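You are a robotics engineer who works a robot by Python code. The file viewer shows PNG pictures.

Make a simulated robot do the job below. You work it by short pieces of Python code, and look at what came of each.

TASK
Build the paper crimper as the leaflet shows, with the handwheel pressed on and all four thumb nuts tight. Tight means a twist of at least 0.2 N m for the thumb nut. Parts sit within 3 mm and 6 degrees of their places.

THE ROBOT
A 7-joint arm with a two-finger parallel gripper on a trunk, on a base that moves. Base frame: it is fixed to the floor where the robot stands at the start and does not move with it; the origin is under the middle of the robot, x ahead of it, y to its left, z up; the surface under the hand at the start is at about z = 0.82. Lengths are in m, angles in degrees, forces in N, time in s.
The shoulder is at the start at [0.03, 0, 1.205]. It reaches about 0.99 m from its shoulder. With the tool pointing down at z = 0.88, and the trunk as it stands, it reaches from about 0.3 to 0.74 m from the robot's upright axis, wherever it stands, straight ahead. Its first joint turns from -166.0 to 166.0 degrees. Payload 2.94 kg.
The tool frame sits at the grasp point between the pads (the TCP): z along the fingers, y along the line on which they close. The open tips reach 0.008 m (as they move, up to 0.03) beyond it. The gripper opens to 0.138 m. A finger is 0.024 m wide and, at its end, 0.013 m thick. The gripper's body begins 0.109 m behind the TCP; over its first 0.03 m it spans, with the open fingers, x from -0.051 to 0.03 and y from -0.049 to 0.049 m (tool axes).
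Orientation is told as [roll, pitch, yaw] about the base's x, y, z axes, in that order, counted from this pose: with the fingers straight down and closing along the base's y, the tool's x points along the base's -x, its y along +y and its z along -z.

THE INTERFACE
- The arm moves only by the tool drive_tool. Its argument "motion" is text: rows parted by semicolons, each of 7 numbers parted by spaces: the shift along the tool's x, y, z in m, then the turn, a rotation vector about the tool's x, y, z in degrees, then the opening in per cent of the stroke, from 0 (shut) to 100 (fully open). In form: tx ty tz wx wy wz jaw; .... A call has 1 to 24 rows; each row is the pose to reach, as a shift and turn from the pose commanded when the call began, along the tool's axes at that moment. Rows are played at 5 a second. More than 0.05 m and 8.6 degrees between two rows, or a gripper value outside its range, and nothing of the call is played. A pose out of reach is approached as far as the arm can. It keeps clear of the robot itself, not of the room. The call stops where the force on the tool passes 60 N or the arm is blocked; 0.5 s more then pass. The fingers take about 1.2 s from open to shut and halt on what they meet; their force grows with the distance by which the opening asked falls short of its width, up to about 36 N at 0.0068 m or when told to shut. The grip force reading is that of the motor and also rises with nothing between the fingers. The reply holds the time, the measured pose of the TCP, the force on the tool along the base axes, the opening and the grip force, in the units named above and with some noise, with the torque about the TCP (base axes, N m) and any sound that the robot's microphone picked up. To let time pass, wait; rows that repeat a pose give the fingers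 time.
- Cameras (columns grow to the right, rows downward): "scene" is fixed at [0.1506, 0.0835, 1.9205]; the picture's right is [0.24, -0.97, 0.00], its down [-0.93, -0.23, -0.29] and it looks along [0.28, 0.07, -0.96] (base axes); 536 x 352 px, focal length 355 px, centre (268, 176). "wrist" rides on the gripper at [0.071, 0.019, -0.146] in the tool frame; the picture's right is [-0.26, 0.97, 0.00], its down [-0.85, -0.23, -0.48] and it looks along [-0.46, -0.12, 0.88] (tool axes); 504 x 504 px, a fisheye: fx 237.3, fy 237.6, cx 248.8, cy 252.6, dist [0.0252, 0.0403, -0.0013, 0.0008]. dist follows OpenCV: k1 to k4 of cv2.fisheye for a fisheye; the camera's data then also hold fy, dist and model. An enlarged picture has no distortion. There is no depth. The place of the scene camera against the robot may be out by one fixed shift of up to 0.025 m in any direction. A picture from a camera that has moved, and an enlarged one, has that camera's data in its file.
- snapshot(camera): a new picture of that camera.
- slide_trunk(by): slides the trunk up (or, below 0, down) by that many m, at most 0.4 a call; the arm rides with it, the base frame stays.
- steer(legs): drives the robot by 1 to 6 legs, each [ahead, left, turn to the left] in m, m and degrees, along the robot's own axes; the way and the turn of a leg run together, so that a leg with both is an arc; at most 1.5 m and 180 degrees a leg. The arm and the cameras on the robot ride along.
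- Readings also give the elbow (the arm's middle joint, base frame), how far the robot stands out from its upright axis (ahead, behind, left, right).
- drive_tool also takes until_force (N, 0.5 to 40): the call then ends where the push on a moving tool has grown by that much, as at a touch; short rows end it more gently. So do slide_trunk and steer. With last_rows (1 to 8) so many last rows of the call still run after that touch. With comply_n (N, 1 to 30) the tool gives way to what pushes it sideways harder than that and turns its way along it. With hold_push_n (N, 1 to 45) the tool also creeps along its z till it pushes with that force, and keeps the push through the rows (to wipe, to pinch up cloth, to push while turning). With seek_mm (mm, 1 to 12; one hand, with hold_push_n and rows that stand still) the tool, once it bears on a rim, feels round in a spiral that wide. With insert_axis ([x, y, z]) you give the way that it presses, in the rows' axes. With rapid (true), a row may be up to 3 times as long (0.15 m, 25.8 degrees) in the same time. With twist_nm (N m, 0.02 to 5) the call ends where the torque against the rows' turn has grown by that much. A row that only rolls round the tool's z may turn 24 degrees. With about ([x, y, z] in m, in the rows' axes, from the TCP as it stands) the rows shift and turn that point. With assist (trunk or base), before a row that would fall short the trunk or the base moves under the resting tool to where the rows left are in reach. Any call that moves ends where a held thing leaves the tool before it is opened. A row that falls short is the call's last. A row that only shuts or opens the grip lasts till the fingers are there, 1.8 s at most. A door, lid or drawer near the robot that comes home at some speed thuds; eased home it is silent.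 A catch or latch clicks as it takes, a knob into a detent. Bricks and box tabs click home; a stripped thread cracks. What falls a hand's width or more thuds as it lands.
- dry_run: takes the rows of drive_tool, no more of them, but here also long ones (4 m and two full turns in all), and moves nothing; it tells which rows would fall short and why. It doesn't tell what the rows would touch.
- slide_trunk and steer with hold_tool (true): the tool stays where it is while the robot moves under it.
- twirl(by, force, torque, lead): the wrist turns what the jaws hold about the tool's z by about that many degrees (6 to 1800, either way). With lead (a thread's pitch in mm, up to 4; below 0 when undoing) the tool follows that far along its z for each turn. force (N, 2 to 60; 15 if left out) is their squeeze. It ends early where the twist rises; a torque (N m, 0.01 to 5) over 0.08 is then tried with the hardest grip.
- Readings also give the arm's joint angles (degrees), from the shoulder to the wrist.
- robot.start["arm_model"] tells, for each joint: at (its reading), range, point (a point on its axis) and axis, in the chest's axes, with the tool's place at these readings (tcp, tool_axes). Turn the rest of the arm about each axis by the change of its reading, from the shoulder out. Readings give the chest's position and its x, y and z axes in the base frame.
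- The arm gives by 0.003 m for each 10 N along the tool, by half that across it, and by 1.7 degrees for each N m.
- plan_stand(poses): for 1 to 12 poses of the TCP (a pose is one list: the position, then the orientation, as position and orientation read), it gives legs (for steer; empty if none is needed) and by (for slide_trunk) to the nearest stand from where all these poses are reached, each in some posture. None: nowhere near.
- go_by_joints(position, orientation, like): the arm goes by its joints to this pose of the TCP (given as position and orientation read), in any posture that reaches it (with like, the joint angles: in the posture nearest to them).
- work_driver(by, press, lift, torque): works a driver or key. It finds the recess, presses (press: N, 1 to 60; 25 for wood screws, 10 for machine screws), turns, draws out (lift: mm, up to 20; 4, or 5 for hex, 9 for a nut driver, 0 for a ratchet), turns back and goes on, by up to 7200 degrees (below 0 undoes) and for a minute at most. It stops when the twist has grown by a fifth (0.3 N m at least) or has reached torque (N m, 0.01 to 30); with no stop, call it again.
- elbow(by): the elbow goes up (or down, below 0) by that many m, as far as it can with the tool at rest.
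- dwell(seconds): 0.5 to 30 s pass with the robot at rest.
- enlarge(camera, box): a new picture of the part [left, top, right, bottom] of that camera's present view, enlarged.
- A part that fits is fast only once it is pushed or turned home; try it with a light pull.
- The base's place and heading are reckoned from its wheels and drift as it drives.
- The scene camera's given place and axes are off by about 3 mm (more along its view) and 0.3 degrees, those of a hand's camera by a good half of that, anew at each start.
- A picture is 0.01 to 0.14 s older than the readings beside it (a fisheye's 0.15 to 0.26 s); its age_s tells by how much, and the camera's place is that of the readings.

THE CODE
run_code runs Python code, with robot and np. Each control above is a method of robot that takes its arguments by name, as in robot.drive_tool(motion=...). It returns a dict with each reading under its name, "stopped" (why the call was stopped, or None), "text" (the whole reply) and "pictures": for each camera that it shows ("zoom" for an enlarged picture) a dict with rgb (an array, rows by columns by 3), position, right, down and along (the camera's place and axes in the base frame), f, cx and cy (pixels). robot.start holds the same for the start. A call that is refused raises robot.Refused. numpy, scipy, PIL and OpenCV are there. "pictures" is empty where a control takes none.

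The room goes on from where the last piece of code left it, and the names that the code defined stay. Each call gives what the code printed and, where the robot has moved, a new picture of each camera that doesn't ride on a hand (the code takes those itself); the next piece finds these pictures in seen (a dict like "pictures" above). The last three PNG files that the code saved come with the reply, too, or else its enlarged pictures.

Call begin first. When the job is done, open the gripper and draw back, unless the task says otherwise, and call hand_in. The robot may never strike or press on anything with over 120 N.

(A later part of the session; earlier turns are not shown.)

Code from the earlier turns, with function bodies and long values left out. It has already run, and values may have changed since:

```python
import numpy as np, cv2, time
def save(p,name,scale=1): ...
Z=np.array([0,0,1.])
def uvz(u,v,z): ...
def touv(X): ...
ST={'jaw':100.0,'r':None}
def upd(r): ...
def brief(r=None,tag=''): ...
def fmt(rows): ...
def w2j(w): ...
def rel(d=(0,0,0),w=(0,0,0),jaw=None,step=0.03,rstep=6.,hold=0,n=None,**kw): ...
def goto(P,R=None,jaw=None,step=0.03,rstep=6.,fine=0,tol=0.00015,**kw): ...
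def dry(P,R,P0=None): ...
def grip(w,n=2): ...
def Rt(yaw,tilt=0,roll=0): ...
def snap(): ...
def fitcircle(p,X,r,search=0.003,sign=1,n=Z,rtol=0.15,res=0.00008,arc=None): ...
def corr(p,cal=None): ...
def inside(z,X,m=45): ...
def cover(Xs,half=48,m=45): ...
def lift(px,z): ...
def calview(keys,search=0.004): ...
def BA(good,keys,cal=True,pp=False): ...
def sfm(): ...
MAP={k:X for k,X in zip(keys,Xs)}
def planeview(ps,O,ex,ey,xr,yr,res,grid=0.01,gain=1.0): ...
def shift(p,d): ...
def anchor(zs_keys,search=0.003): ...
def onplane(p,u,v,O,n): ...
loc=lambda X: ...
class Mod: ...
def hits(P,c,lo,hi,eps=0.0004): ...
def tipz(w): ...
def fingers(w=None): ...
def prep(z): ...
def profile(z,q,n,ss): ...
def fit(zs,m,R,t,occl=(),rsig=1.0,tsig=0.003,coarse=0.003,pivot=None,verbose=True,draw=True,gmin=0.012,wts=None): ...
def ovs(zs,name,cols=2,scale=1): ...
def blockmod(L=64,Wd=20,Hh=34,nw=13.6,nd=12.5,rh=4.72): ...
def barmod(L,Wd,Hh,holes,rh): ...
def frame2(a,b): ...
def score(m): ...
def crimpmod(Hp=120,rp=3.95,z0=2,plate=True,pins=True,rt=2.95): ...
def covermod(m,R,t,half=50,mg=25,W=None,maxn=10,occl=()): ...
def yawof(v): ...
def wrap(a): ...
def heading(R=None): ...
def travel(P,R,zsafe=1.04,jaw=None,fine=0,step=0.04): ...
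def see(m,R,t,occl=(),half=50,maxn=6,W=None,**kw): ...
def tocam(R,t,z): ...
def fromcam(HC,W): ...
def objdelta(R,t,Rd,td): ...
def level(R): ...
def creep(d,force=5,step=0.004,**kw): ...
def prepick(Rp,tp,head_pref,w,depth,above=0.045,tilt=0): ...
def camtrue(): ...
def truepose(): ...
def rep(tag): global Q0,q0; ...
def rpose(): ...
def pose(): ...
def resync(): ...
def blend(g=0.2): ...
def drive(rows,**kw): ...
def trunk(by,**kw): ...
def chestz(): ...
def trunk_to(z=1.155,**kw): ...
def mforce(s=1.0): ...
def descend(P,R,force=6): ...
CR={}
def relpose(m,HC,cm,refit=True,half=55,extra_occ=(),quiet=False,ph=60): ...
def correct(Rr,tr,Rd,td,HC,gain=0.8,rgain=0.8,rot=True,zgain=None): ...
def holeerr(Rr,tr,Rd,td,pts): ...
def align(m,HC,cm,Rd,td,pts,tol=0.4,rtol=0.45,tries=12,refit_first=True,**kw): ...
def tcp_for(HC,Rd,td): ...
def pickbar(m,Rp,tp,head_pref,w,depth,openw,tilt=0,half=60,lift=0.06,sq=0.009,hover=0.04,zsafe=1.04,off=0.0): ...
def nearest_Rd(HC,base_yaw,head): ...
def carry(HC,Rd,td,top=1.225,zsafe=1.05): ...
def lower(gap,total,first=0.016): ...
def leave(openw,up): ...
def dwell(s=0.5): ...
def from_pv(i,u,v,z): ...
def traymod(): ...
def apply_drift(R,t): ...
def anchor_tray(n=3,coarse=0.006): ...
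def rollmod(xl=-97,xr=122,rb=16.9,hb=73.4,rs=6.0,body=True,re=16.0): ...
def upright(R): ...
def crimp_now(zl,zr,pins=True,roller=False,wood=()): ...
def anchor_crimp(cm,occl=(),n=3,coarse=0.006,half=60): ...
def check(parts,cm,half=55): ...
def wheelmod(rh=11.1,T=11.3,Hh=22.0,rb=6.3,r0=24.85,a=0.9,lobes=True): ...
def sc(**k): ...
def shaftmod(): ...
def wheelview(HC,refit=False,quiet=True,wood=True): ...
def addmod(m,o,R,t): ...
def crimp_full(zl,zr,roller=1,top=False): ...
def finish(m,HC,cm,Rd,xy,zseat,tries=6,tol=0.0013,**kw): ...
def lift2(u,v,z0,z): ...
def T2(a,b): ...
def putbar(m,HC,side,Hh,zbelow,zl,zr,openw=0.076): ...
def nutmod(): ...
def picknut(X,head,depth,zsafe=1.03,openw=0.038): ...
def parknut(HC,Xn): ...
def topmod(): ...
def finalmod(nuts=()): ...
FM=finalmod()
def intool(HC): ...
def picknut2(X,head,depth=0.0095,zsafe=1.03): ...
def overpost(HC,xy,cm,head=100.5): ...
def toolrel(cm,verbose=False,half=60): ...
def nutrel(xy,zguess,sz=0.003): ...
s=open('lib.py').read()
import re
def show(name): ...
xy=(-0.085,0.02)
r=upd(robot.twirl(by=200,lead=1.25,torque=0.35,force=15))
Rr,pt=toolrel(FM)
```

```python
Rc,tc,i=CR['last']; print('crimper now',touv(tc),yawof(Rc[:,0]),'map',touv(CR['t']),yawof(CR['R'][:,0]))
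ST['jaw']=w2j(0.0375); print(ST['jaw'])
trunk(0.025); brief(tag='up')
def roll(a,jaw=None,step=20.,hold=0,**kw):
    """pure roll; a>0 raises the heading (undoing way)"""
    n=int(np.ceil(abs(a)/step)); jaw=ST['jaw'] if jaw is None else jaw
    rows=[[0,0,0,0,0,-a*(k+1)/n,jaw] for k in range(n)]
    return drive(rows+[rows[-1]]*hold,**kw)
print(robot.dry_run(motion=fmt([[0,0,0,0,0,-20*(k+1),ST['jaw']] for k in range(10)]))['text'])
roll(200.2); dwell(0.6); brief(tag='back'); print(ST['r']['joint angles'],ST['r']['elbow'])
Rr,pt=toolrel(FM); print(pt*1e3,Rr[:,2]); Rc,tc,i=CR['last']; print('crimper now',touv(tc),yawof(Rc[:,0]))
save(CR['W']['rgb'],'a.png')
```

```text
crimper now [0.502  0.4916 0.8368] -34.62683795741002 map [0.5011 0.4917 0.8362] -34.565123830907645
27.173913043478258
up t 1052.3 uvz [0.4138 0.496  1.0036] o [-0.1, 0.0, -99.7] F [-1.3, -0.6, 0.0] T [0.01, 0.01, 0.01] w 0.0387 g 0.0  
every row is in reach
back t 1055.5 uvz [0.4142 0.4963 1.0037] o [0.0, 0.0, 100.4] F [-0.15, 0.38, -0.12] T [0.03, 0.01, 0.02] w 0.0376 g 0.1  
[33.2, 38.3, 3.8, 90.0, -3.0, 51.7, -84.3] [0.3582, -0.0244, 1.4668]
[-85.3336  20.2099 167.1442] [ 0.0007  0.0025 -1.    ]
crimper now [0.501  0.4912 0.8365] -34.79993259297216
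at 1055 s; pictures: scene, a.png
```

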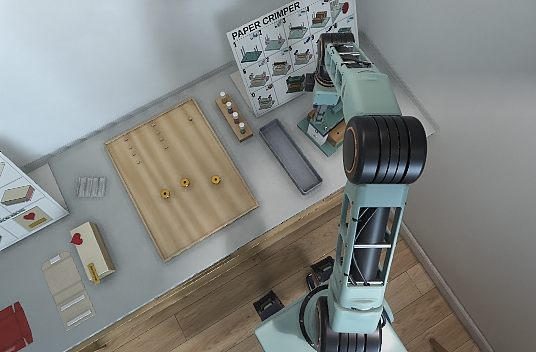

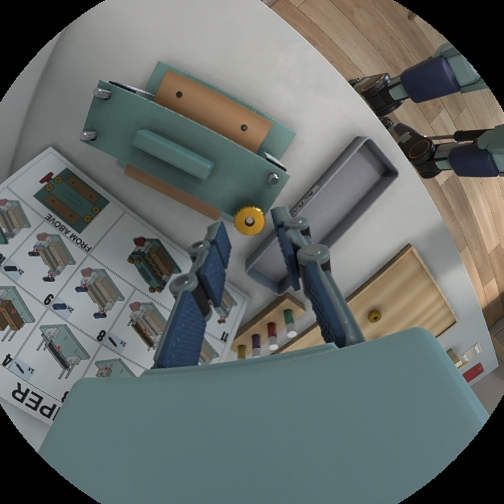

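```python
def centre(xy,ztop,cm,tol=0.0005,tries=6,head=100.5,v=True):
    for k in range(tries):
        dwell(0.5); Rr,pt=toolrel(cm); tip=pt+Rr[:,2]*0.0245
        e=np.array([xy[0],xy[1],ztop+0.0197-0.0245])-tip
        w=np.degrees(np.cross(Rr[:,2],[0,0,-1.]))
        if v: print('  centre err',(e*1e3).round(2),'tilt',w.round(2),CR['last'][2]['inl'],CR['last'][2]['n'])
        if np.hypot(e[0],e[1])<tol and abs(e[2])<0.001: return True
        if np.linalg.norm(e)>0.004: raise RuntimeError('far off')
        rel(CR['last'][0]@(e*0.85),hold=1)
    return False
trunk(-0.024,until_force=3); brief(tag='down')
centre(xy,0.1235,FM)
for k in range(2):
    r=upd(robot.twirl(by=85,lead=1.25,torque=0.35,force=15)); resync(); print(r['text'] if k==0 else '', r['stopped']); brief(tag='tw')
    ST['jaw']=w2j(0.036)
    roll(100.5-heading(),hold=1); brief(tag='back')
    dwell(0.5); Rr,pt=toolrel(FM); print(pt*1e3, nutrel(xy,0.123,0.0015))
save(CR['W']['rgb'],'a.png'); save(CR['nz']['rgb'],'b.png')
```

```text
down t 1057.4 uvz [0.4132 0.4969 0.9792] o [0.0, 0.0, 100.4] F [-0.5, 0.1, 0.1] T [0.0, 0.01, 0.02] w 0.0376 g 0.0  
  centre err [-0.28 -0.34  0.03] tilt [-0.14  0.02  0.  ] 415 523
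t: 1064.2
position: [0.6433, 0.0583, 0.979]
orientation: [-0.2, -0.2, 15.5]
wrist_force: [-0.1, 0.1, -0.6]
mean force: [0.02, 0.02, -0.07]
wrist_torque: [-0.02, -0.03, -0.01]
gripper_width: 0.0416
finger_force: 0.1
joint angles: [20.5, 39.1, -14.1, 90.0, 10.9, 52.1, -9.3]
elbow: [0.3498, 0.024, 1.4393]
trunk travel left (down, up): [-0.401, 0.053]
robot x, y, heading: [0.0937, -0.0917, 44.7]
stands out: [0.553, 0.283, 0.283, 0.333]
chest position: [0.0909, -0.0939, 1.1812]
chest axes: [[0.7136, 0.7006, 0.0], [-0.7006, 0.7136, 0.0], [0.0, 0.0, 1.0]]
fingers rolled: 85.0
strokes: 2 None
tw t 1064.2 uvz [0.4137 0.4961 0.979 ] o [-0.2, -0.2, 15.5] F [0.02, 0.02, -0.07] T [-0.02, -0.03, -0.01] w 0.0416 g 0.1  fingers rolled: 85.0 | strokes: 2
back t 1065.8 uvz [0.4145 0.4954 0.9776] o [-0.4, 0.1, 100.6] F [1.0, 0.3, -0.3] T [-0.01, 0.03, 0.04] w 0.0365 g 0.1  joints allow a turn about the tool's z of: [300.0, -120.0]
[-84.7226  19.9582 142.0647] (array([-0.085 ,  0.02  ,  0.1236]), 116, 136)
 None
tw t 1073.2 uvz [0.414  0.4955 0.9774] o [0.0, -0.1, 15.5] F [-0.24, -0.26, -0.21] T [-0.05, 0.03, -0.02] w 0.0411 g 0.0  fingers rolled: 85.0 | strokes: 2
back t 1074.9 uvz [0.413  0.4962 0.9788] o [-0.1, 0.2, 100.8] F [0.2, 0.0, 0.5] T [0.01, 0.03, 0.0] w 0.0362 g 0.1  joints allow a turn about the tool's z of: [300.0, -120.0]
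[-85.4163  20.4021 141.852 ] (array([-0.085 ,  0.02  ,  0.1233]), 114, 136)
at 1075 s; pictures: scene, a.png, b.png
```

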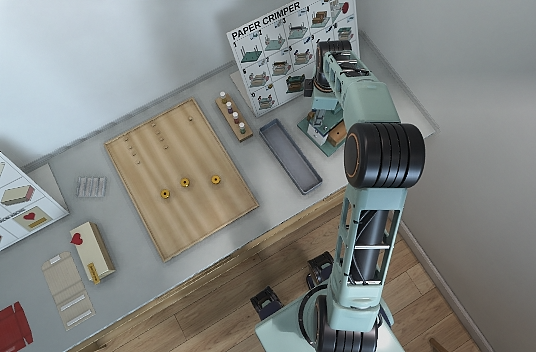

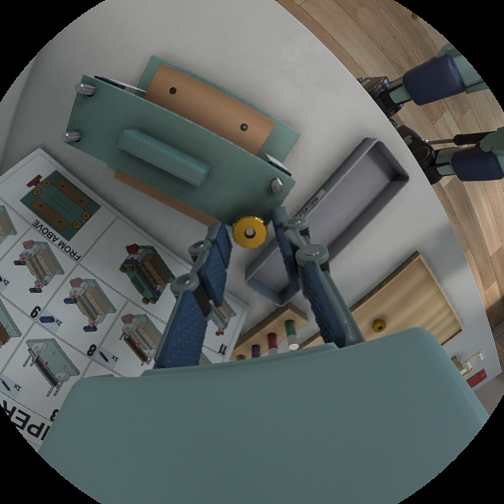

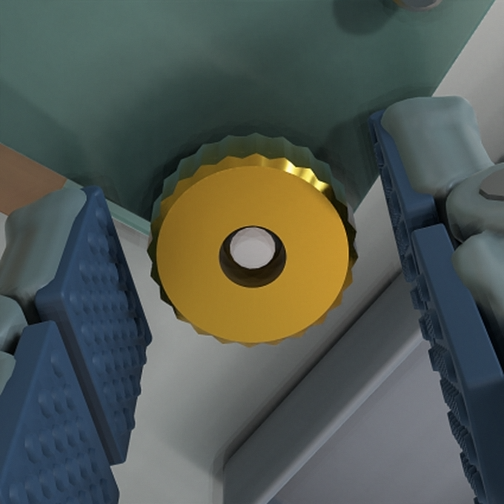

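```python
def strokes(xy,zn,cm,n,by=85,torque=0.35):
    for k in range(n):
        centre(xy,zn,cm,tol=0.0006,v=False)
        q,a,b=nutrel(xy,zn,0.0014); Rc,tc,i=CR['last']
        print(k,'nut top %.2f'%(q[2]*1e3),a,b,'crimper',touv(tc).round(4),round(yawof(Rc[:,0]),2))
        if a>0.5*b: zn=q[2]
        r=upd(robot.twirl(by=by,lead=1.25,torque=torque,force=15)); resync()
        txt=r['text'].split('chest axes')[1].split('\n')[1:]; print('   ',txt,r['stopped'],'head',round(heading(),1),'w',r['gripper_width'])
        ST['jaw']=w2j(0.036); zn-=0.00125*r['fingers rolled']/360
        if r['stopped'] or r['fingers rolled']<by-1: return zn,True
        roll(100.5-heading(),hold=1)
    return zn,False
zn,done=strokes(xy,0.1232,FM,6)
save(CR['nz']['rgb'],'b.png')
```

```text
0 nut top 123.37 110 136 crimper [0.5012 0.4919 0.8359] -34.75
    ['fingers rolled: 85.0', 'strokes: 2'] None head 15.6 w 0.0407
1 nut top 122.79 113 136 crimper [0.4997 0.4907 0.8371] -34.76
    ['fingers rolled: 85.0', 'strokes: 2'] None head 15.3 w 0.0386
2 nut top 122.58 114 136 crimper [0.5005 0.4916 0.8372] -34.67
    ['fingers rolled: 85.0', 'strokes: 2'] None head 15.6 w 0.039
3 nut top 122.22 116 136 crimper [0.5002 0.4905 0.8369] -34.68
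    ['fingers rolled: 85.0', 'strokes: 2'] None head 15.5 w 0.0387
4 nut top 122.12 117 136 crimper [0.5014 0.4908 0.8359] -34.75
    ['fingers rolled: 85.0', 'strokes: 2'] None head 15.5 w 0.0388
5 nut top 121.56 115 136 crimper [0.5002 0.4893 0.8376] -34.72
    ['fingers rolled: 85.0', 'strokes: 2'] None head 15.5 w 0.0388
at 1130 s; pictures: scene, b.png
```

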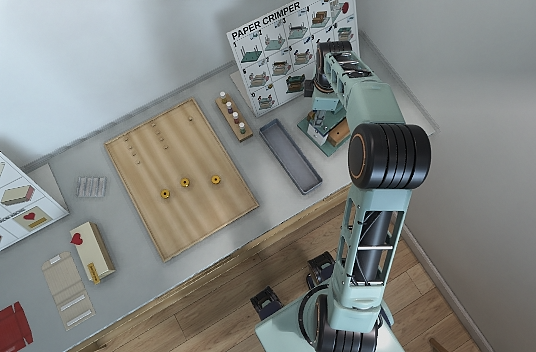

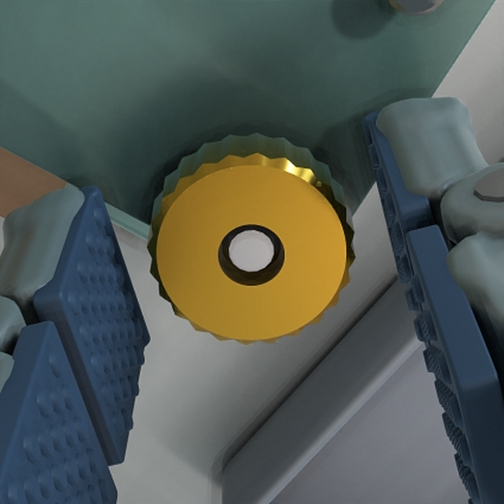

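```python
zn,done=strokes(xy,zn,FM,10)
print(done,ST['r']['text'])
save(CR['nz']['rgb'],'b.png')
```

```text
0 nut top 121.46 113 135 crimper [0.5004 0.4894 0.8368] -34.76
    ['fingers rolled: 85.0', 'strokes: 2'] None head 15.5 w 0.039
1 nut top 121.18 116 136 crimper [0.5007 0.4907 0.8367] -34.64
    ['fingers rolled: 85.0', 'strokes: 2'] None head 15.5 w 0.0389
2 nut top 118.73 38 136 crimper [0.5    0.4902 0.8361] -34.69
    ['fingers rolled: 85.0', 'strokes: 2'] None head 15.4 w 0.0387
3 nut top 120.36 114 136 crimper [0.5005 0.4912 0.8371] -34.69
    ['fingers rolled: 85.0', 'strokes: 2'] None head 15.5 w 0.0387
4 nut top 120.32 115 136 crimper [0.5006 0.49   0.8363] -34.71
    ['fingers rolled: 85.0', 'strokes: 2'] None head 15.7 w 0.0388
5 nut top 119.80 114 136 crimper [0.5006 0.4896 0.837 ] -34.79
    ['fingers rolled: 85.0', 'strokes: 2'] None head 15.4 w 0.0388
6 nut top 119.46 115 136 crimper [0.4998 0.4896 0.8372] -34.65
    ['fingers rolled: 85.0', 'strokes: 2'] None head 15.3 w 0.0405
7 nut top 119.41 117 136 crimper [0.5017 0.491  0.8364] -34.73
    ['fingers rolled: 21.0', 'strokes: 2', 'stopped: the twist at the wrist rose to the torque asked for'] the twist at the wrist rose to the torque asked for head 78.0 w 0.0415
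True t: 1218.0
position: [0.643, 0.0573, 0.9766]
orientation: [0.0, 0.1, 78.0]
wrist_force: [0.7, -0.8, 0.3]
mean force: [0.01, 0.08, 0.17]
wrist_torque: [0.01, -0.01, 0.03]
gripper_width: 0.0415
finger_force: 0.0
joint angles: [34.3, 38.8, 5.5, 90.1, -4.6, 51.2, -60.7]
elbow: [0.3628, -0.0262, 1.4386]
trunk travel left (down, up): [-0.401, 0.053]
robot x, y, heading: [0.0937, -0.0917, 44.7]
stands out: [0.552, 0.283, 0.283, 0.334]
chest position: [0.0909, -0.0939, 1.1812]
chest axes: [[0.7136, 0.7006, 0.0], [-0.7006, 0.7136, 0.0], [0.0, 0.0, 1.0]]
fingers rolled: 21.0
strokes: 2
stopped: the twist at the wrist rose to the torque asked for
at 1218 s; pictures: scene, b.png
```

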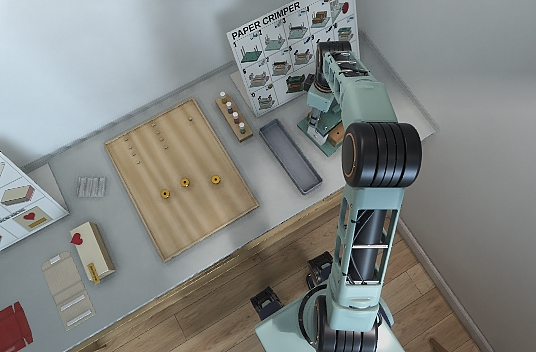

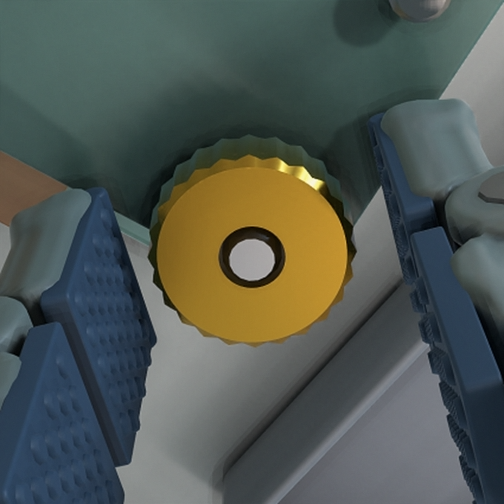

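```python
dwell(0.5); Rr,pt=toolrel(FM); Rc,tc,i=CR['last']; print(pt*1e3,'crimper',touv(tc).round(4),round(yawof(Rc[:,0]),2), nutrel(xy,0.1194,0.0014))
def mt(n=6):
    T=[];F=[]
    for k in range(n):
        r=dwell(0.5); T.append(r['wrist_torque']); F.append(r['mean force'])
    return np.mean(T,0),np.mean(F,0)
centre(xy,0.1194,FM,tol=0.0004)
T0,F0=mt(); print('free',T0,F0)
grip(0.017,3); T1,F1=mt(4); print('gripped',T1,F1,ST['r']['gripper_width'])
for k in range(6):
    roll(-1.0,hold=1); T,F=mt(3); print(k,round(heading(),1),ST['r']['orientation'],(T-T0).round(3),F.round(1))
    if abs(T[2]-T0[2])>0.33: break
Rr,pt=toolrel(FM); Rc,tc,i=CR['last']; print(pt*1e3,'crimper',touv(tc).round(4),round(yawof(Rc[:,0]),2))
```

```text
[-84.475   19.8507 139.227 ] crimper [0.5014 0.4906 0.8368] -34.72 (array([-0.085 ,  0.02  ,  0.1191]), 103, 138)
  centre err [-0.63  0.15 -0.15] tilt [-0.02  0.22  0.  ] 453 601
  centre err [-0.57  0.12 -0.28] tilt [-0.03  0.22  0.  ] 455 589
  centre err [ 0.19 -0.65 -0.02] tilt [0.01 0.29 0.  ] 433 588
  centre err [ 0.82  0.1  -0.05] tilt [0.03 0.25 0.  ] 428 590
  centre err [ 0.05  0.82 -0.22] tilt [-0.01  0.23  0.  ] 457 593
  centre err [-0.61  0.04  0.86] tilt [0.01 0.23 0.  ] 447 585
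free [-0.01    0.      0.0017] [ 0.1617 -0.0483 -0.0933]
gripped [-0.01   -0.035   0.0725] [ 2.715 -0.32   0.05 ] 0.0264
0 77.2 [-0.3, 0.0, 77.7] [ 0.037 -0.003  0.365] [ 2.9 -1.4  0.1]
[-84.8447  20.2964 139.3268] crimper [0.5008 0.4918 0.8371] -34.72
at 1233 s; pictures: scene, 2961_zoom.png, 2962_zoom.png, 2963_zoom.png
```

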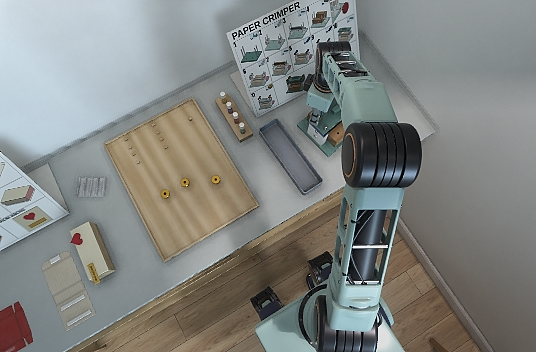

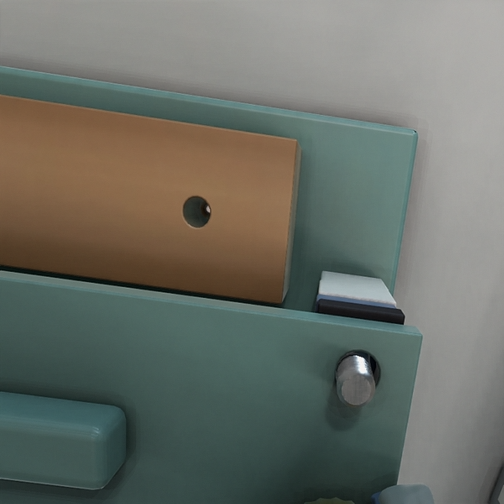

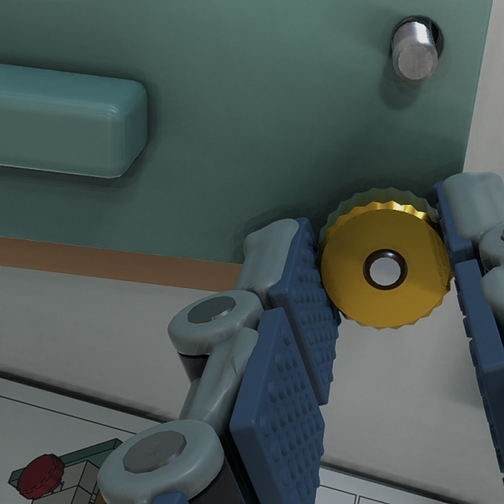

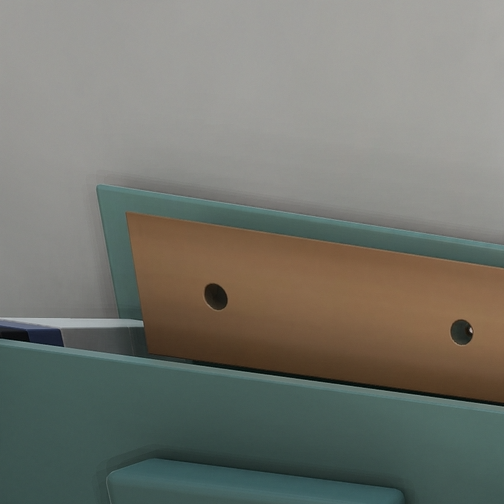

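```python
roll(0.8,hold=1); grip(0.037,3); dwell(); brief(tag='open')
trunk(0.035); rel(Z*0.03); brief(tag='up')
SEATED=[(-85,20)]; FM=finalmod(nuts=SEATED)
print(dry(uvz(0.25,0.45,1.04),Rt(70)))
goto(uvz(0.25,0.45,1.04),Rt(70),rstep=8,step=0.04); trunk_to(1.17); brief(tag='mid')
HC=picknut2(MAP['n1'],45,zsafe=0.98); brief(tag='picked')
```

```text
open t 1235.0 uvz [0.4127 0.4973 0.9768] o [-0.2, 0.1, 77.9] F [0.13, -0.09, 0.15] T [-0.01, 0.01, 0.0] w 0.0367 g 0.0  
up t 1236.7 uvz [0.4133 0.4958 1.0407] o [-0.2, 0.1, 77.9] F [0.6, 0.4, 0.2] T [0.02, 0.04, 0.0] w 0.0367 g 0.0  joints allow a turn about the tool's z of: [270.0, -150.0]
every row is in reach
mid t 1239.2 uvz [0.2512 0.4516 0.9971] o [-0.1, -0.1, 69.7] F [0.0, 0.8, -0.5] T [-0.01, 0.0, 0.03] w 0.0367 g 0.1  
fit n 138 inl 112 rms 0.035 dt [-0.42 -0.08 -0.04] dr [ 0.  0. -0.] sd [0.1  0.1  0.01 0.18 0.12 0.51]
seen off map [ 0.0753 -0.4197 -0.0458]
0 nut in tool [-1.44  0.4  20.74] 118
1 nut in tool [ 0.42  0.75 20.46] 114
2 nut in tool [ 0.53  0.03 19.44] 116
3 nut in tool [ 0.53  0.03 19.36] 117
4 nut in tool [ 0.52  0.05 19.35] 117
5 nut in tool [-1.1   0.31 20.03] 117
6 nut in tool [ 0.27 -0.07 19.23] 111
gripped t 1253.5 uvz [0.069  0.5187 0.864 ] o [0.2, 0.3, 44.8] F [0.2, -0.41, -0.21] T [0.0, -0.05, -0.02] w 0.0254 g 35.1  
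fit n 116 inl 94 rms 0.056 dt [0.25 0.56 0.03] dr [-0.01 -0.01  0.  ] sd [0.29 0.29 0.01 0.16 0.11 0.38]
held [ 0.0179  0.4943 19.1993] [ 0.0002  0.0001 -1.    ]
picked t 1256.1 uvz [0.0679 0.5177 0.9035] o [0.2, 0.3, 44.8] F [0.13, 0.21, -0.76] T [0.04, -0.03, -0.02] w 0.0254 g 34.8
at 1256 s; pictures: scene, a.png
```

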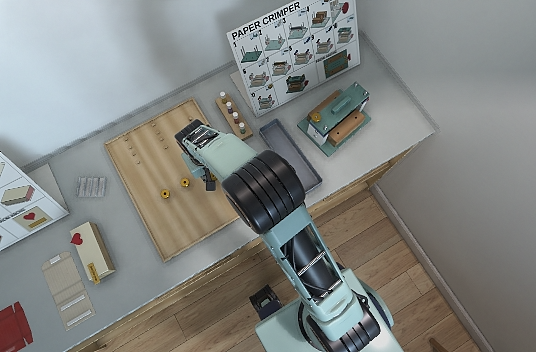

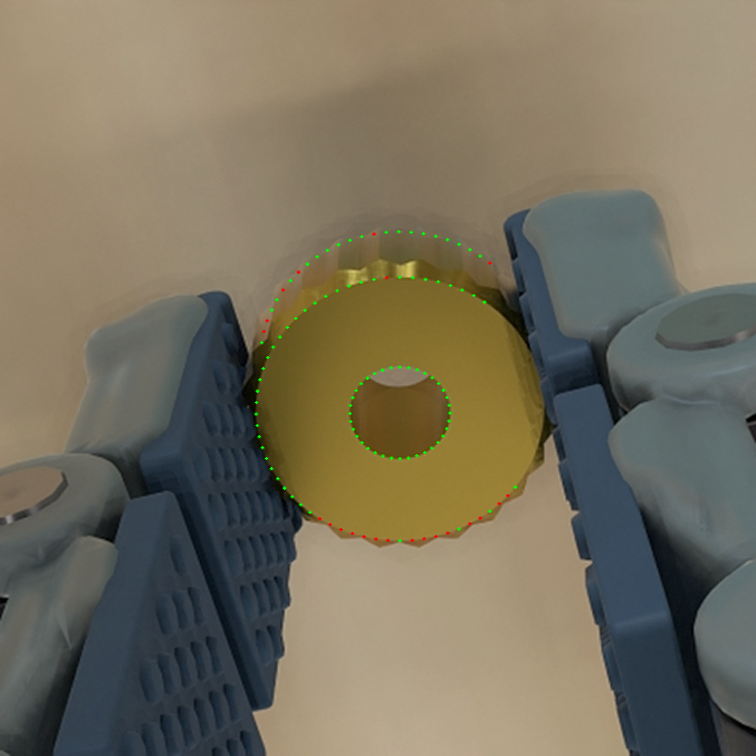

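```python
show('carry'); show('align'); show('travel'); show('dry')
for xy_ in [(0.085,0.02),(0.085,-0.02)]:
    for z in (0.139,0.16,0.20):
        P=CR['t']+CR['R']@np.array([xy_[0],xy_[1],z])
        for h in (100.5,15): print(xy_,touv(P).round(3),h,dry(P,Rt(h)))
```

```text
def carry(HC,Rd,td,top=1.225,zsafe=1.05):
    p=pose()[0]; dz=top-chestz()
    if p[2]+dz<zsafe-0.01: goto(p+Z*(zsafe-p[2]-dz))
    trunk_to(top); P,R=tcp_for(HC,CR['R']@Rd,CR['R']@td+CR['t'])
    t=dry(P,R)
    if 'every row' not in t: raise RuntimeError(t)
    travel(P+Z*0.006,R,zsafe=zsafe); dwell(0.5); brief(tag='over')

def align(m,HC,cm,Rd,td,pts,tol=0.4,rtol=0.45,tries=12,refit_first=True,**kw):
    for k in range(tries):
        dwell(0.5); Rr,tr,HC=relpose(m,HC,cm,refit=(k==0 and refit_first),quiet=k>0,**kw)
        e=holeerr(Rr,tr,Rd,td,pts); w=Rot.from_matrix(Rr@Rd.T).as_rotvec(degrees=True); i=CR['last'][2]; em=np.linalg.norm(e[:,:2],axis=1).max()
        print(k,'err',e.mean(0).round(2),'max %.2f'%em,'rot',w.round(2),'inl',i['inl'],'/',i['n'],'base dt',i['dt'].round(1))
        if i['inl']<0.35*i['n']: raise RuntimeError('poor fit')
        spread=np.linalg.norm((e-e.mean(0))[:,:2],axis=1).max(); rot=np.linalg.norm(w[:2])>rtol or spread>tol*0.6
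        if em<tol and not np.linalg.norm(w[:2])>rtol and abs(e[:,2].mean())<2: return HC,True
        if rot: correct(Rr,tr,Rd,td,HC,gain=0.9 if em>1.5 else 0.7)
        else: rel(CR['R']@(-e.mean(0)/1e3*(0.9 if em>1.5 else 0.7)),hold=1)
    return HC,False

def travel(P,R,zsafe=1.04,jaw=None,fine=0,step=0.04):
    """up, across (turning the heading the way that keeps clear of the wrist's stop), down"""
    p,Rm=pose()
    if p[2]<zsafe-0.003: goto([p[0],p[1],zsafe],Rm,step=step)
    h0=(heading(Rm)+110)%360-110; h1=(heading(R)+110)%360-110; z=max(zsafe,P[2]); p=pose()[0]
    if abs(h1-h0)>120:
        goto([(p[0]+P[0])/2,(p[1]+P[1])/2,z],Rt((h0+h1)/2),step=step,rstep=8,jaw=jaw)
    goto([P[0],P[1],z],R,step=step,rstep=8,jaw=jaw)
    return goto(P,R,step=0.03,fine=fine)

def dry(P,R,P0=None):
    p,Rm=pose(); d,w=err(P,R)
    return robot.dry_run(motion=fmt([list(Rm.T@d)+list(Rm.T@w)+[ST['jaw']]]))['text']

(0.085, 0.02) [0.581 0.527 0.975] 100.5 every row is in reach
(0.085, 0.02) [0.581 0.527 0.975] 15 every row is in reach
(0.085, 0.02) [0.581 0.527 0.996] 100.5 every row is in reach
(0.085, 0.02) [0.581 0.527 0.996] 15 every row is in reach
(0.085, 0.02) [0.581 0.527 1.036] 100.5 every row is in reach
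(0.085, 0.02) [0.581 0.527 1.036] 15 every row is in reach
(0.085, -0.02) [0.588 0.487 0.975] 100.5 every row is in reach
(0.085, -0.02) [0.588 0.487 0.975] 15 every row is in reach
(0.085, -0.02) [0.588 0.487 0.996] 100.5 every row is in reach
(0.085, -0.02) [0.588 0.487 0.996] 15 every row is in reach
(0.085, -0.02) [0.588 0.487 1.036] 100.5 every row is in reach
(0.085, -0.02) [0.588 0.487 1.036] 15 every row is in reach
at 1256 s; pictures: scene
```

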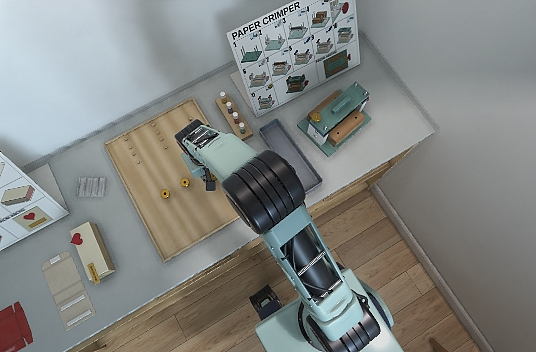

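```python
xy=(0.085,0.02)
ok=overpost(HC,xy,FM,head=100.5); print(ok); brief(tag='aligned'); print(ST['r']['joint angles'])
save(CR['W']['rgb'],'b.png')
```

```text
over t 1262.8 uvz [0.5789 0.5288 1.0023] o [-0.3, 0.2, 100.6] F [-0.05, -0.01, -0.96] T [0.0, -0.01, -0.01] w 0.0254 g 35.6  
fit n 460 inl 352 rms 0.084 dt [-1.03  0.83 -0.45] dr [-0.06  0.07 -0.21] sd [0.05 0.05 0.04 0.07 0.06 0.15]
0 err [-1.61  2.51  6.76] max 2.98 rot [ 0.19 -0.4   0.33] inl 352 / 460 base dt [-1.   0.8 -0.5]
1 err [ 1.23 -0.35  0.75] max 1.28 rot [-0.21 -0.03  0.33] inl 336 / 458 base dt [-0.6 -1.7  0.4]
2 err [0.41 0.44 0.66] max 0.60 rot [-0.21 -0.07  0.33] inl 342 / 449 base dt [-1.3 -0.4  1.6]
3 err [0.42 0.42 0.68] max 0.59 rot [-0.22 -0.05  0.31] inl 335 / 449 base dt [-1.3 -0.4  1.6]
4 err [-0.13 -0.33  0.58] max 0.36 rot [-0.2  -0.07  0.31] inl 333 / 454 base dt [-1.  -0.5  0.6]
5 err [-0.19 -0.3   0.44] max 0.36 rot [-0.22 -0.05  0.31] inl 325 / 455 base dt [-1.  -0.5  0.6]
6 err [ 0.69 -0.98 -0.8 ] max 1.20 rot [-0.22 -0.04  0.3 ] inl 333 / 458 base dt [-1.6 -0.7  0.1]
7 err [ 0.45  0.53 -0.04] max 0.70 rot [-0.21 -0.05  0.32] inl 343 / 459 base dt [-1.1 -0.8  1. ]
8 err [-0.08 -0.26 -0.07] max 0.27 rot [-0.19 -0.06  0.31] inl 360 / 459 base dt [-0.4 -0.7  0.2]
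True
aligned t 1271.4 uvz [0.581  0.5261 0.9949] o [0.1, 0.2, 100.7] F [-0.01, 0.49, -0.6] T [0.0, -0.03, 0.02] w 0.0254 g 34.7  
[45.0, 60.4, 8.8, 48.6, -8.2, 71.6, -94.2]
at 1271 s; pictures: scene, a.png, b.png
```

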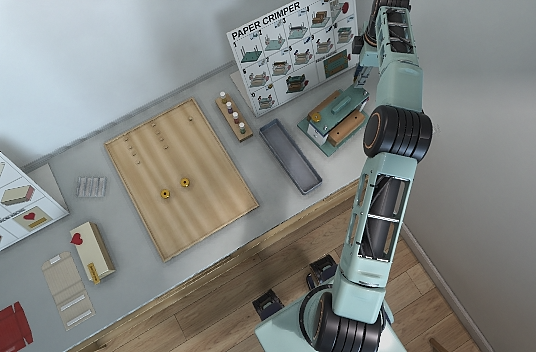

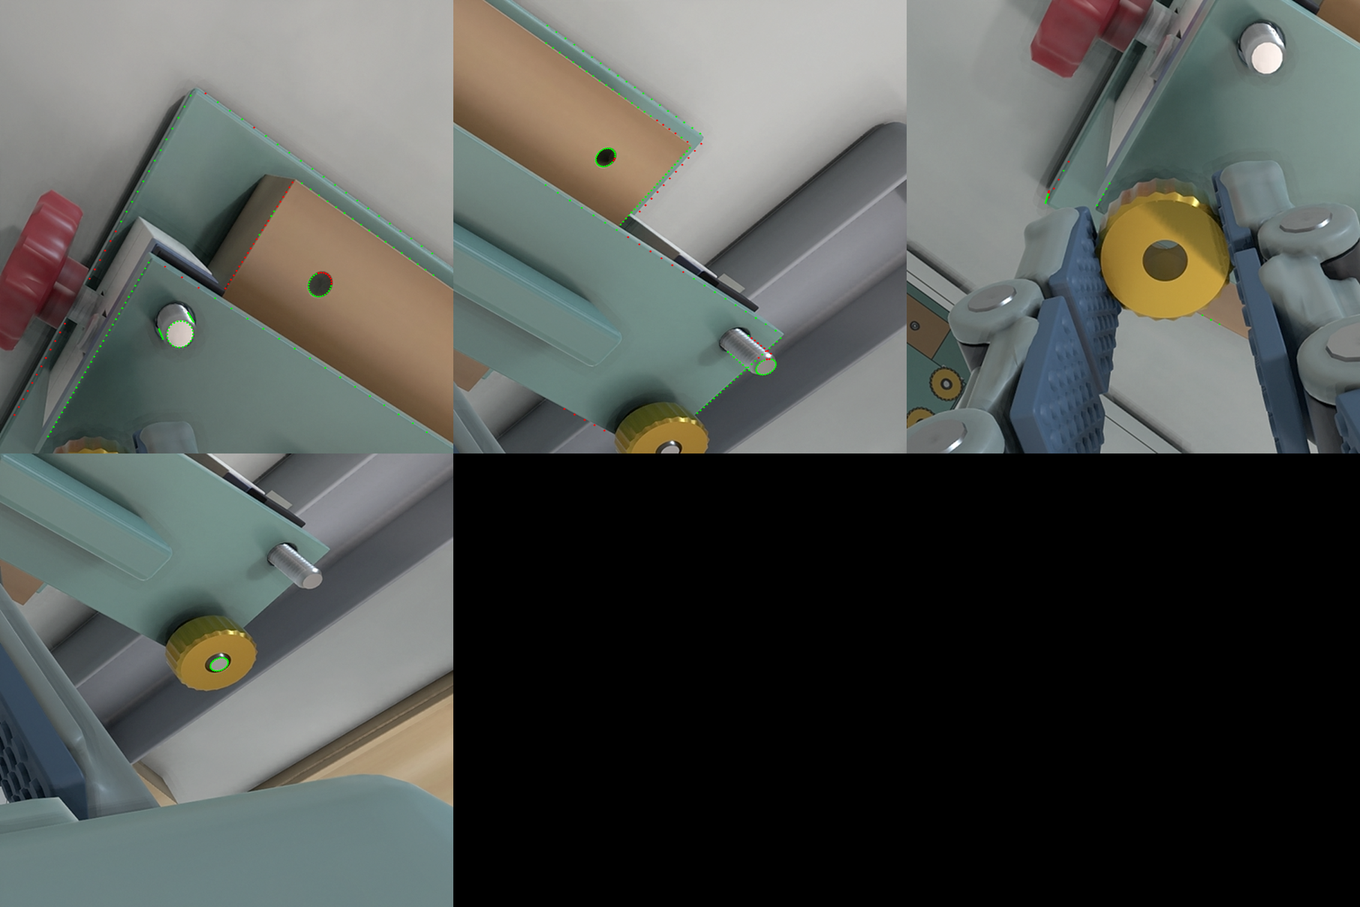

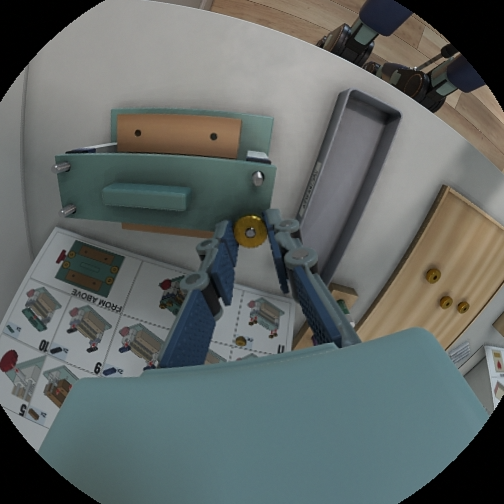

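```python
def lower(xy,cm):
    r=trunk(-0.008,until_force=3); F=mforce(0.8); Rr,pt=toolrel(cm); q=pt+Rr@intool(HC)[0]; print('step1',r['stopped'],F,(q*1e3).round(2))
    if r['stopped'] or F[2]>1.5: return q,False
    r=trunk(-(q[2]-0.1237),until_force=3); F=mforce(0.8); Rr,pt=toolrel(cm); q=pt+Rr@intool(HC)[0]; print('step2',r['stopped'],F,(q*1e3).round(2))
    return q,True
q,ok=lower(xy,FM); print(nutrel(xy,q[2],0.0014)); save(CR['nz']['rgb'],'b.png')
```

```text
step1 None [ 0.33 -0.1  -0.32] [ 85.03  19.57 131.65]
step2 None [0.36 0.66 1.57] [ 85.01  19.95 124.72]
(array([0.085 , 0.02  , 0.1244]), 96, 113)
at 1275 s; pictures: scene, b.png
```

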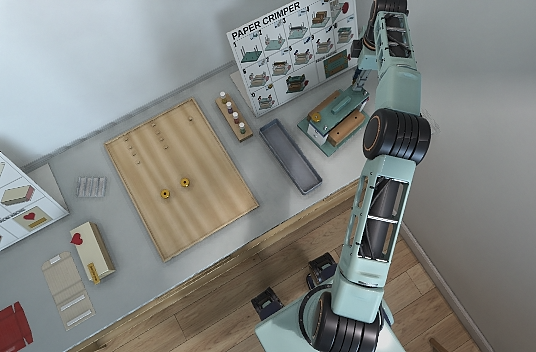

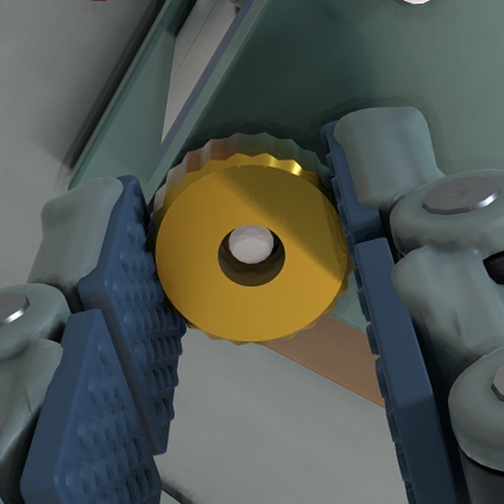

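```python
def tw(by=85,torque=0.35):
    r=upd(robot.twirl(by=by,lead=1.25,torque=torque,force=15)); resync(); ST['jaw']=w2j(0.036)
    print('    rolled',r['fingers rolled'],r['stopped'],'head',round(heading(),1),'w',r['gripper_width'],r.get('sound',''))
    return r
def strokes(xy,zn,cm,n,by=85,torque=0.35,head=100.5):
    for k in range(n):
        if abs(head-heading())>1: roll(head-heading(),hold=1)
        centre(xy,zn,cm,tol=0.0006,v=False)
        q,a,b=nutrel(xy,zn,0.0007); Rc,tc,i=CR['last']
        print(k,'nut top %.2f'%(q[2]*1e3),a,b,'crimper',touv(tc).round(4),round(yawof(Rc[:,0]),2),end='')
        if a>0.65*b: zn=0.5*(zn+q[2])
        r=tw(by,torque); zn=max(zn-0.00125*r['fingers rolled']/360,0.1192)
        if r['stopped'] or r['fingers rolled']<by-1: return zn,True
    return zn,False
r=tw()
if not r['stopped']: zn,done=strokes(xy,0.1241,FM,8)
save(CR['nz']['rgb'],'b.png')
```

```text
rolled 85.0 None head 15.3 w 0.0387 
0 nut top 124.03 112 136 crimper [0.5    0.4898 0.8378] -34.74    rolled 85.0 None head 15.6 w 0.0388 
1 nut top 123.71 114 136 crimper [0.5003 0.4895 0.8369] -34.66    rolled 85.0 None head 15.4 w 0.0389 
2 nut top 123.27 113 136 crimper [0.4997 0.4898 0.8373] -34.76    rolled 85.0 None head 15.5 w 0.0388 
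3 nut top 123.04 115 137 crimper [0.5005 0.4901 0.8367] -34.77    rolled 85.0 None head 15.2 w 0.0389 
4 nut top 122.71 112 139 crimper [0.5007 0.4901 0.836 ] -34.7    rolled 85.0 None head 15.8 w 0.039 
5 nut top 122.40 115 136 crimper [0.4993 0.492  0.8359] -34.79    rolled 85.0 None head 15.6 w 0.0389 
6 nut top 122.20 117 137 crimper [0.4996 0.4908 0.836 ] -34.71    rolled 85.0 None head 15.6 w 0.039 
7 nut top 121.69 116 139 crimper [0.4991 0.4907 0.8359] -34.72    rolled 85.0 None head 15.4 w 0.0388
at 1364 s; pictures: scene, b.png
```

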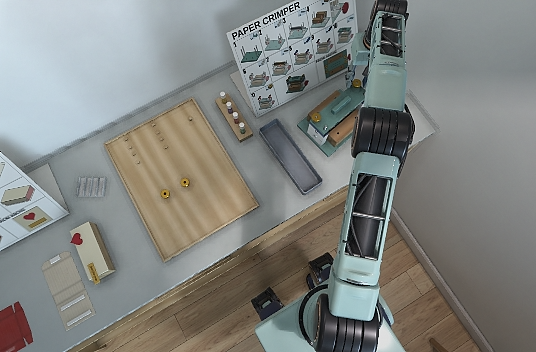

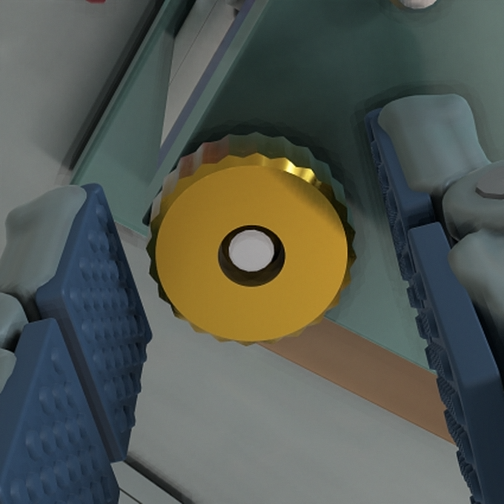

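```python
print(touv(np.array(ST['r']['elbow'])),ST['r']['joint angles'])
zn,done=strokes(xy,zn,FM,10)
print(done,touv(np.array(ST['r']['elbow'])),ST['r']['joint angles'])
save(CR['nz']['rgb'],'b.png')
```

```text
[0.3472 0.2803 1.3319] [39.3, 60.6, -5.5, 49.1, 5.3, 70.6, -14.7]
0 nut top 121.83 33 137 crimper [0.5006 0.4902 0.8361] -34.74    rolled 85.0 None head 15.2 w 0.039 
1 nut top 121.04 111 136 crimper [0.4996 0.4909 0.8366] -34.86    rolled 85.0 None head 15.6 w 0.0388 
2 nut top 120.90 115 136 crimper [0.5003 0.4901 0.8365] -34.74    rolled 85.0 None head 15.8 w 0.039 
3 nut top 120.75 114 136 crimper [0.5001 0.4908 0.8373] -34.8    rolled 85.0 None head 15.2 w 0.0388 
4 nut top 119.98 39 137 crimper [0.4996 0.4917 0.8367] -34.64    rolled 85.0 None head 15.5 w 0.0387 
5 nut top 119.92 115 136 crimper [0.5005 0.4902 0.836 ] -34.75    rolled 85.0 None head 15.7 w 0.0388 
6 nut top 119.65 117 136 crimper [0.5007 0.4906 0.8369] -34.73    rolled 85.0 None head 15.5 w 0.0388 
7 nut top 119.55 118 136 crimper [0.5008 0.4917 0.8355] -34.74    rolled 85.0 None head 15.5 w 0.0395 
8 nut top 119.30 121 138 crimper [0.4997 0.4918 0.8361] -34.8    rolled 59.0 the twist at the wrist rose to the torque asked for head 67.6 w 0.0408 
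True [0.3591 0.2689 1.3356] [43.2, 60.4, 3.7, 49.7, -3.2, 69.8, -63.5]
at 1467 s; pictures: scene, b.png
```

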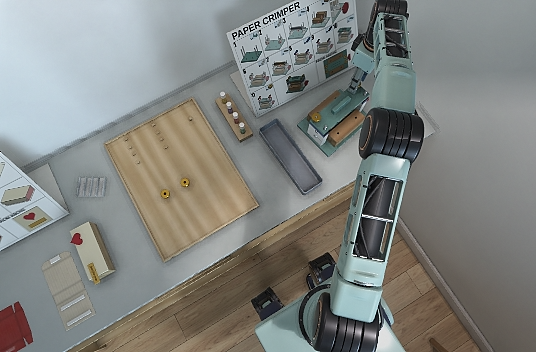

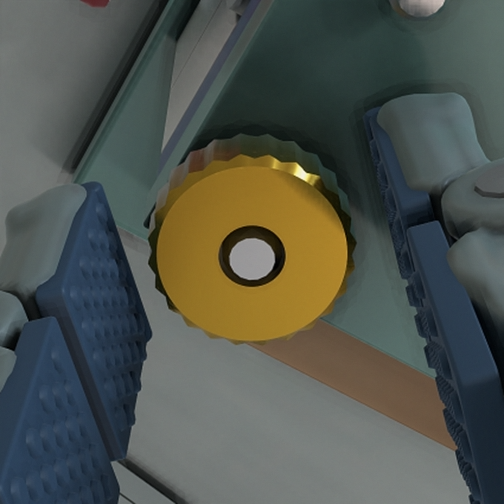

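```python
def verify(xy,cm,target=0.30,maxn=25,step=0.6):
    centre(xy,0.1194,cm,tol=0.0006,v=False)
    T0,F0=mt(3); grip(0.017,3); T1,F1=mt(2); print('gripped',(T1-T0).round(3),F1.round(1),ST['r']['gripper_width']); h0=heading(); tot=0
    for k in range(maxn):
        roll(-step,hold=1); tot+=step; T,F=mt(3); print(k,'turned %.1f'%tot,ST['r']['orientation'],(T-T0).round(3),F.round(1))
        if T[2]-T0[2]>target: break
    T,F=mt(4); print('steady',(T-T0).round(3))
    roll(0.5,hold=1); grip(0.036,3); dwell(); brief(tag='open')
    Rr,pt=toolrel(cm); Rc,tc,i=CR['last']; print('crimper',touv(tc).round(4),round(yawof(Rc[:,0]),2),nutrel(xy,0.1194,0.0007))
    return T[2]-T0[2]
TQ={'LB':0.365}; TQ['RB']=verify(xy,FM)
save(CR['nz']['rgb'],'b.png')
```

```text
gripped [-0.032 -0.032  0.027] [ 1.7 -0.7  0. ] 0.0257
0 turned 0.6 [-0.2, -0.2, 67.7] [0.013 0.033 0.213] [ 0.4 -0.2  0.1]
1 turned 1.2 [-0.2, -0.3, 67.2] [0.003 0.027 0.387] [-0.1 -0.1  0.3]
steady [-0.014 -0.002  0.369]
open t 1481.6 uvz [0.5803 0.5276 0.9765] o [0.0, -0.2, 67.2] F [-0.29, 0.12, 0.37] T [0.04, -0.01, 0.01] w 0.0361 g 0.1  
crimper [0.4999 0.4907 0.8357] -34.79 (array([0.085 , 0.02  , 0.1194]), 102, 140)
at 1482 s; pictures: scene, b.png
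```

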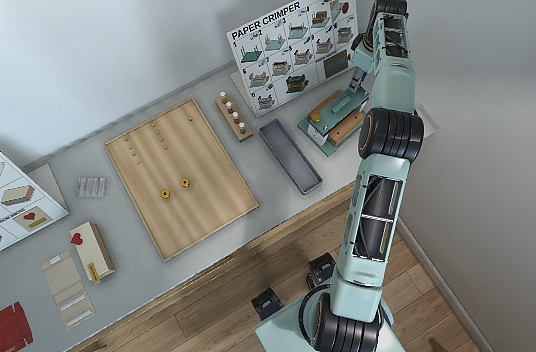

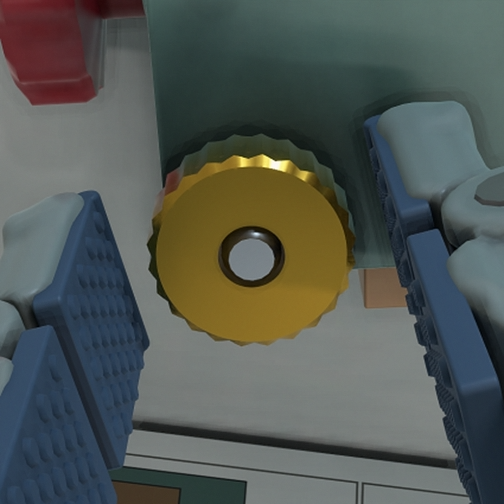

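```python
trunk(0.035); rel(Z*0.03); brief(tag='up')
SEATED=[(-85,20),(85,20)]; FM=finalmod(nuts=SEATED)
print(dry(uvz(0.25,0.45,1.04),Rt(70)))
goto(uvz(0.25,0.45,1.04),Rt(70),rstep=8,step=0.04); trunk_to(1.17); brief(tag='mid')
HC=picknut2(MAP['n3'],45,zsafe=0.98); brief(tag='picked')
```

```text
up t 1483.3 uvz [0.5801 0.5264 1.0417] o [0.0, -0.2, 67.2] F [-0.4, 0.2, -0.8] T [0.02, 0.03, -0.03] w 0.0361 g 0.1  joints allow a turn about the tool's z of: [250.0, -120.0]
every row is in reach
mid t 1486.7 uvz [0.2541 0.453  0.9899] o [0.2, 0.1, 69.9] F [0.0, -0.3, -0.4] T [-0.05, 0.0, -0.01] w 0.0361 g 0.0  
fit n 138 inl 115 rms 0.045 dt [ 0.67 -0.48  0.04] dr [ 0.  0. -0.] sd [0.1  0.1  0.01 0.18 0.12 0.51]
seen off map [0.4834 0.6719 0.0348]
0 nut in tool [-1.9  -0.59 15.65] 119
1 nut in tool [ 0.3  -0.52 18.16] 116
2 nut in tool [-0.26  0.43 18.82] 119
gripped t 1496.9 uvz [-0.0175  0.5597  0.8624] o [0.0, -0.1, 45.0] F [0.24, 0.17, -0.09] T [0.01, 0.0, -0.01] w 0.0272 g 32.8  
fit n 114 inl 92 rms 0.055 dt [ 0.05 -0.02  0.05] dr [-0.   -0.01 -0.  ] sd [0.29 0.29 0.01 0.17 0.11 0.38]
held [-0.3078  0.4059 18.7673] [ 0.0002  0.0001 -1.    ]
picked t 1499.5 uvz [-0.0178  0.5593  0.9038] o [0.0, -0.1, 45.0] F [0.53, 0.09, -0.34] T [0.02, 0.05, -0.02] w 0.0272 g 32.3
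at 1499 s; pictures: scene, a.png
```

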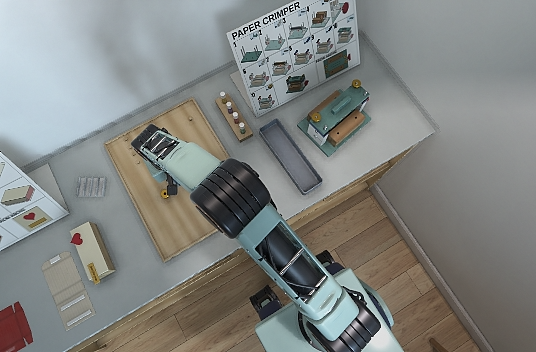

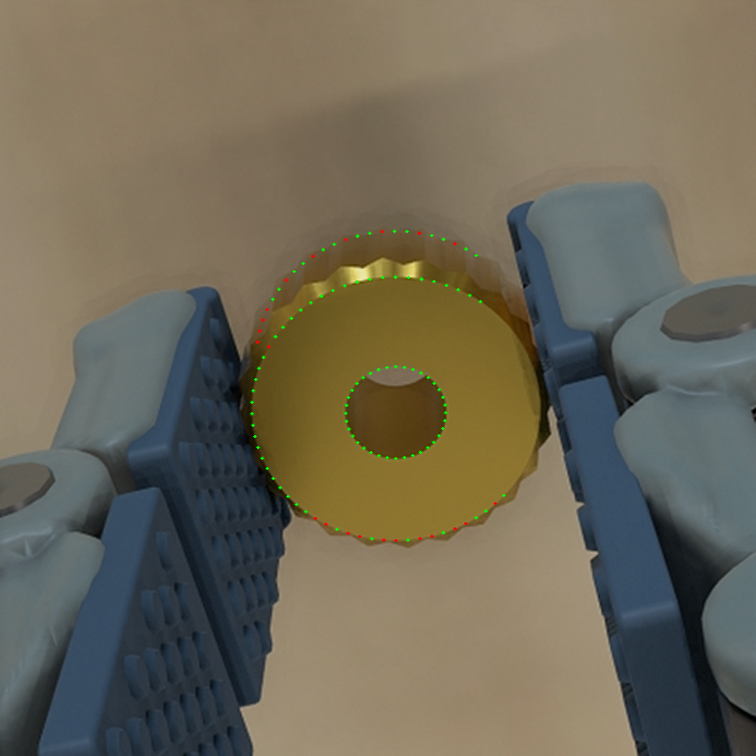

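```python
xy=(-0.085,-0.02)
ok=overpost(HC,xy,FM,head=93); print(ok); brief(tag='aligned'); print(ST['r']['joint angles'])
save(snap()['rgb'],'b.png')
```

```text
over t 1505.9 uvz [0.4224 0.4591 0.9999] o [0.0, -0.1, 93.4] F [0.19, 0.05, -0.36] T [0.06, 0.05, -0.01] w 0.0272 g 32.4  
fit n 451 inl 314 rms 0.079 dt [-0.47 -1.35 -0.95] dr [-0.03  0.07 -0.12] sd [0.07 0.09 0.05 0.09 0.05 0.15]
0 err [0.37 0.93 5.04] max 1.00 rot [ 0.   -0.09  0.42] inl 314 / 451 base dt [-0.5 -1.4 -0.9]
1 err [0.07 0.05 1.27] max 0.08 rot [-0.01  0.06  0.46] inl 289 / 454 base dt [-1.6 -1.   0.3]
True
aligned t 1507.3 uvz [0.4211 0.456  0.9957] o [0.0, 0.0, 93.3] F [0.1, -0.34, -0.26] T [-0.02, 0.0, 0.01] w 0.0272 g 32.4  
[39.6, 34.8, 8.1, 96.9, -6.0, 48.7, -77.7]
at 1507 s; pictures: scene, a.png, b.png
```

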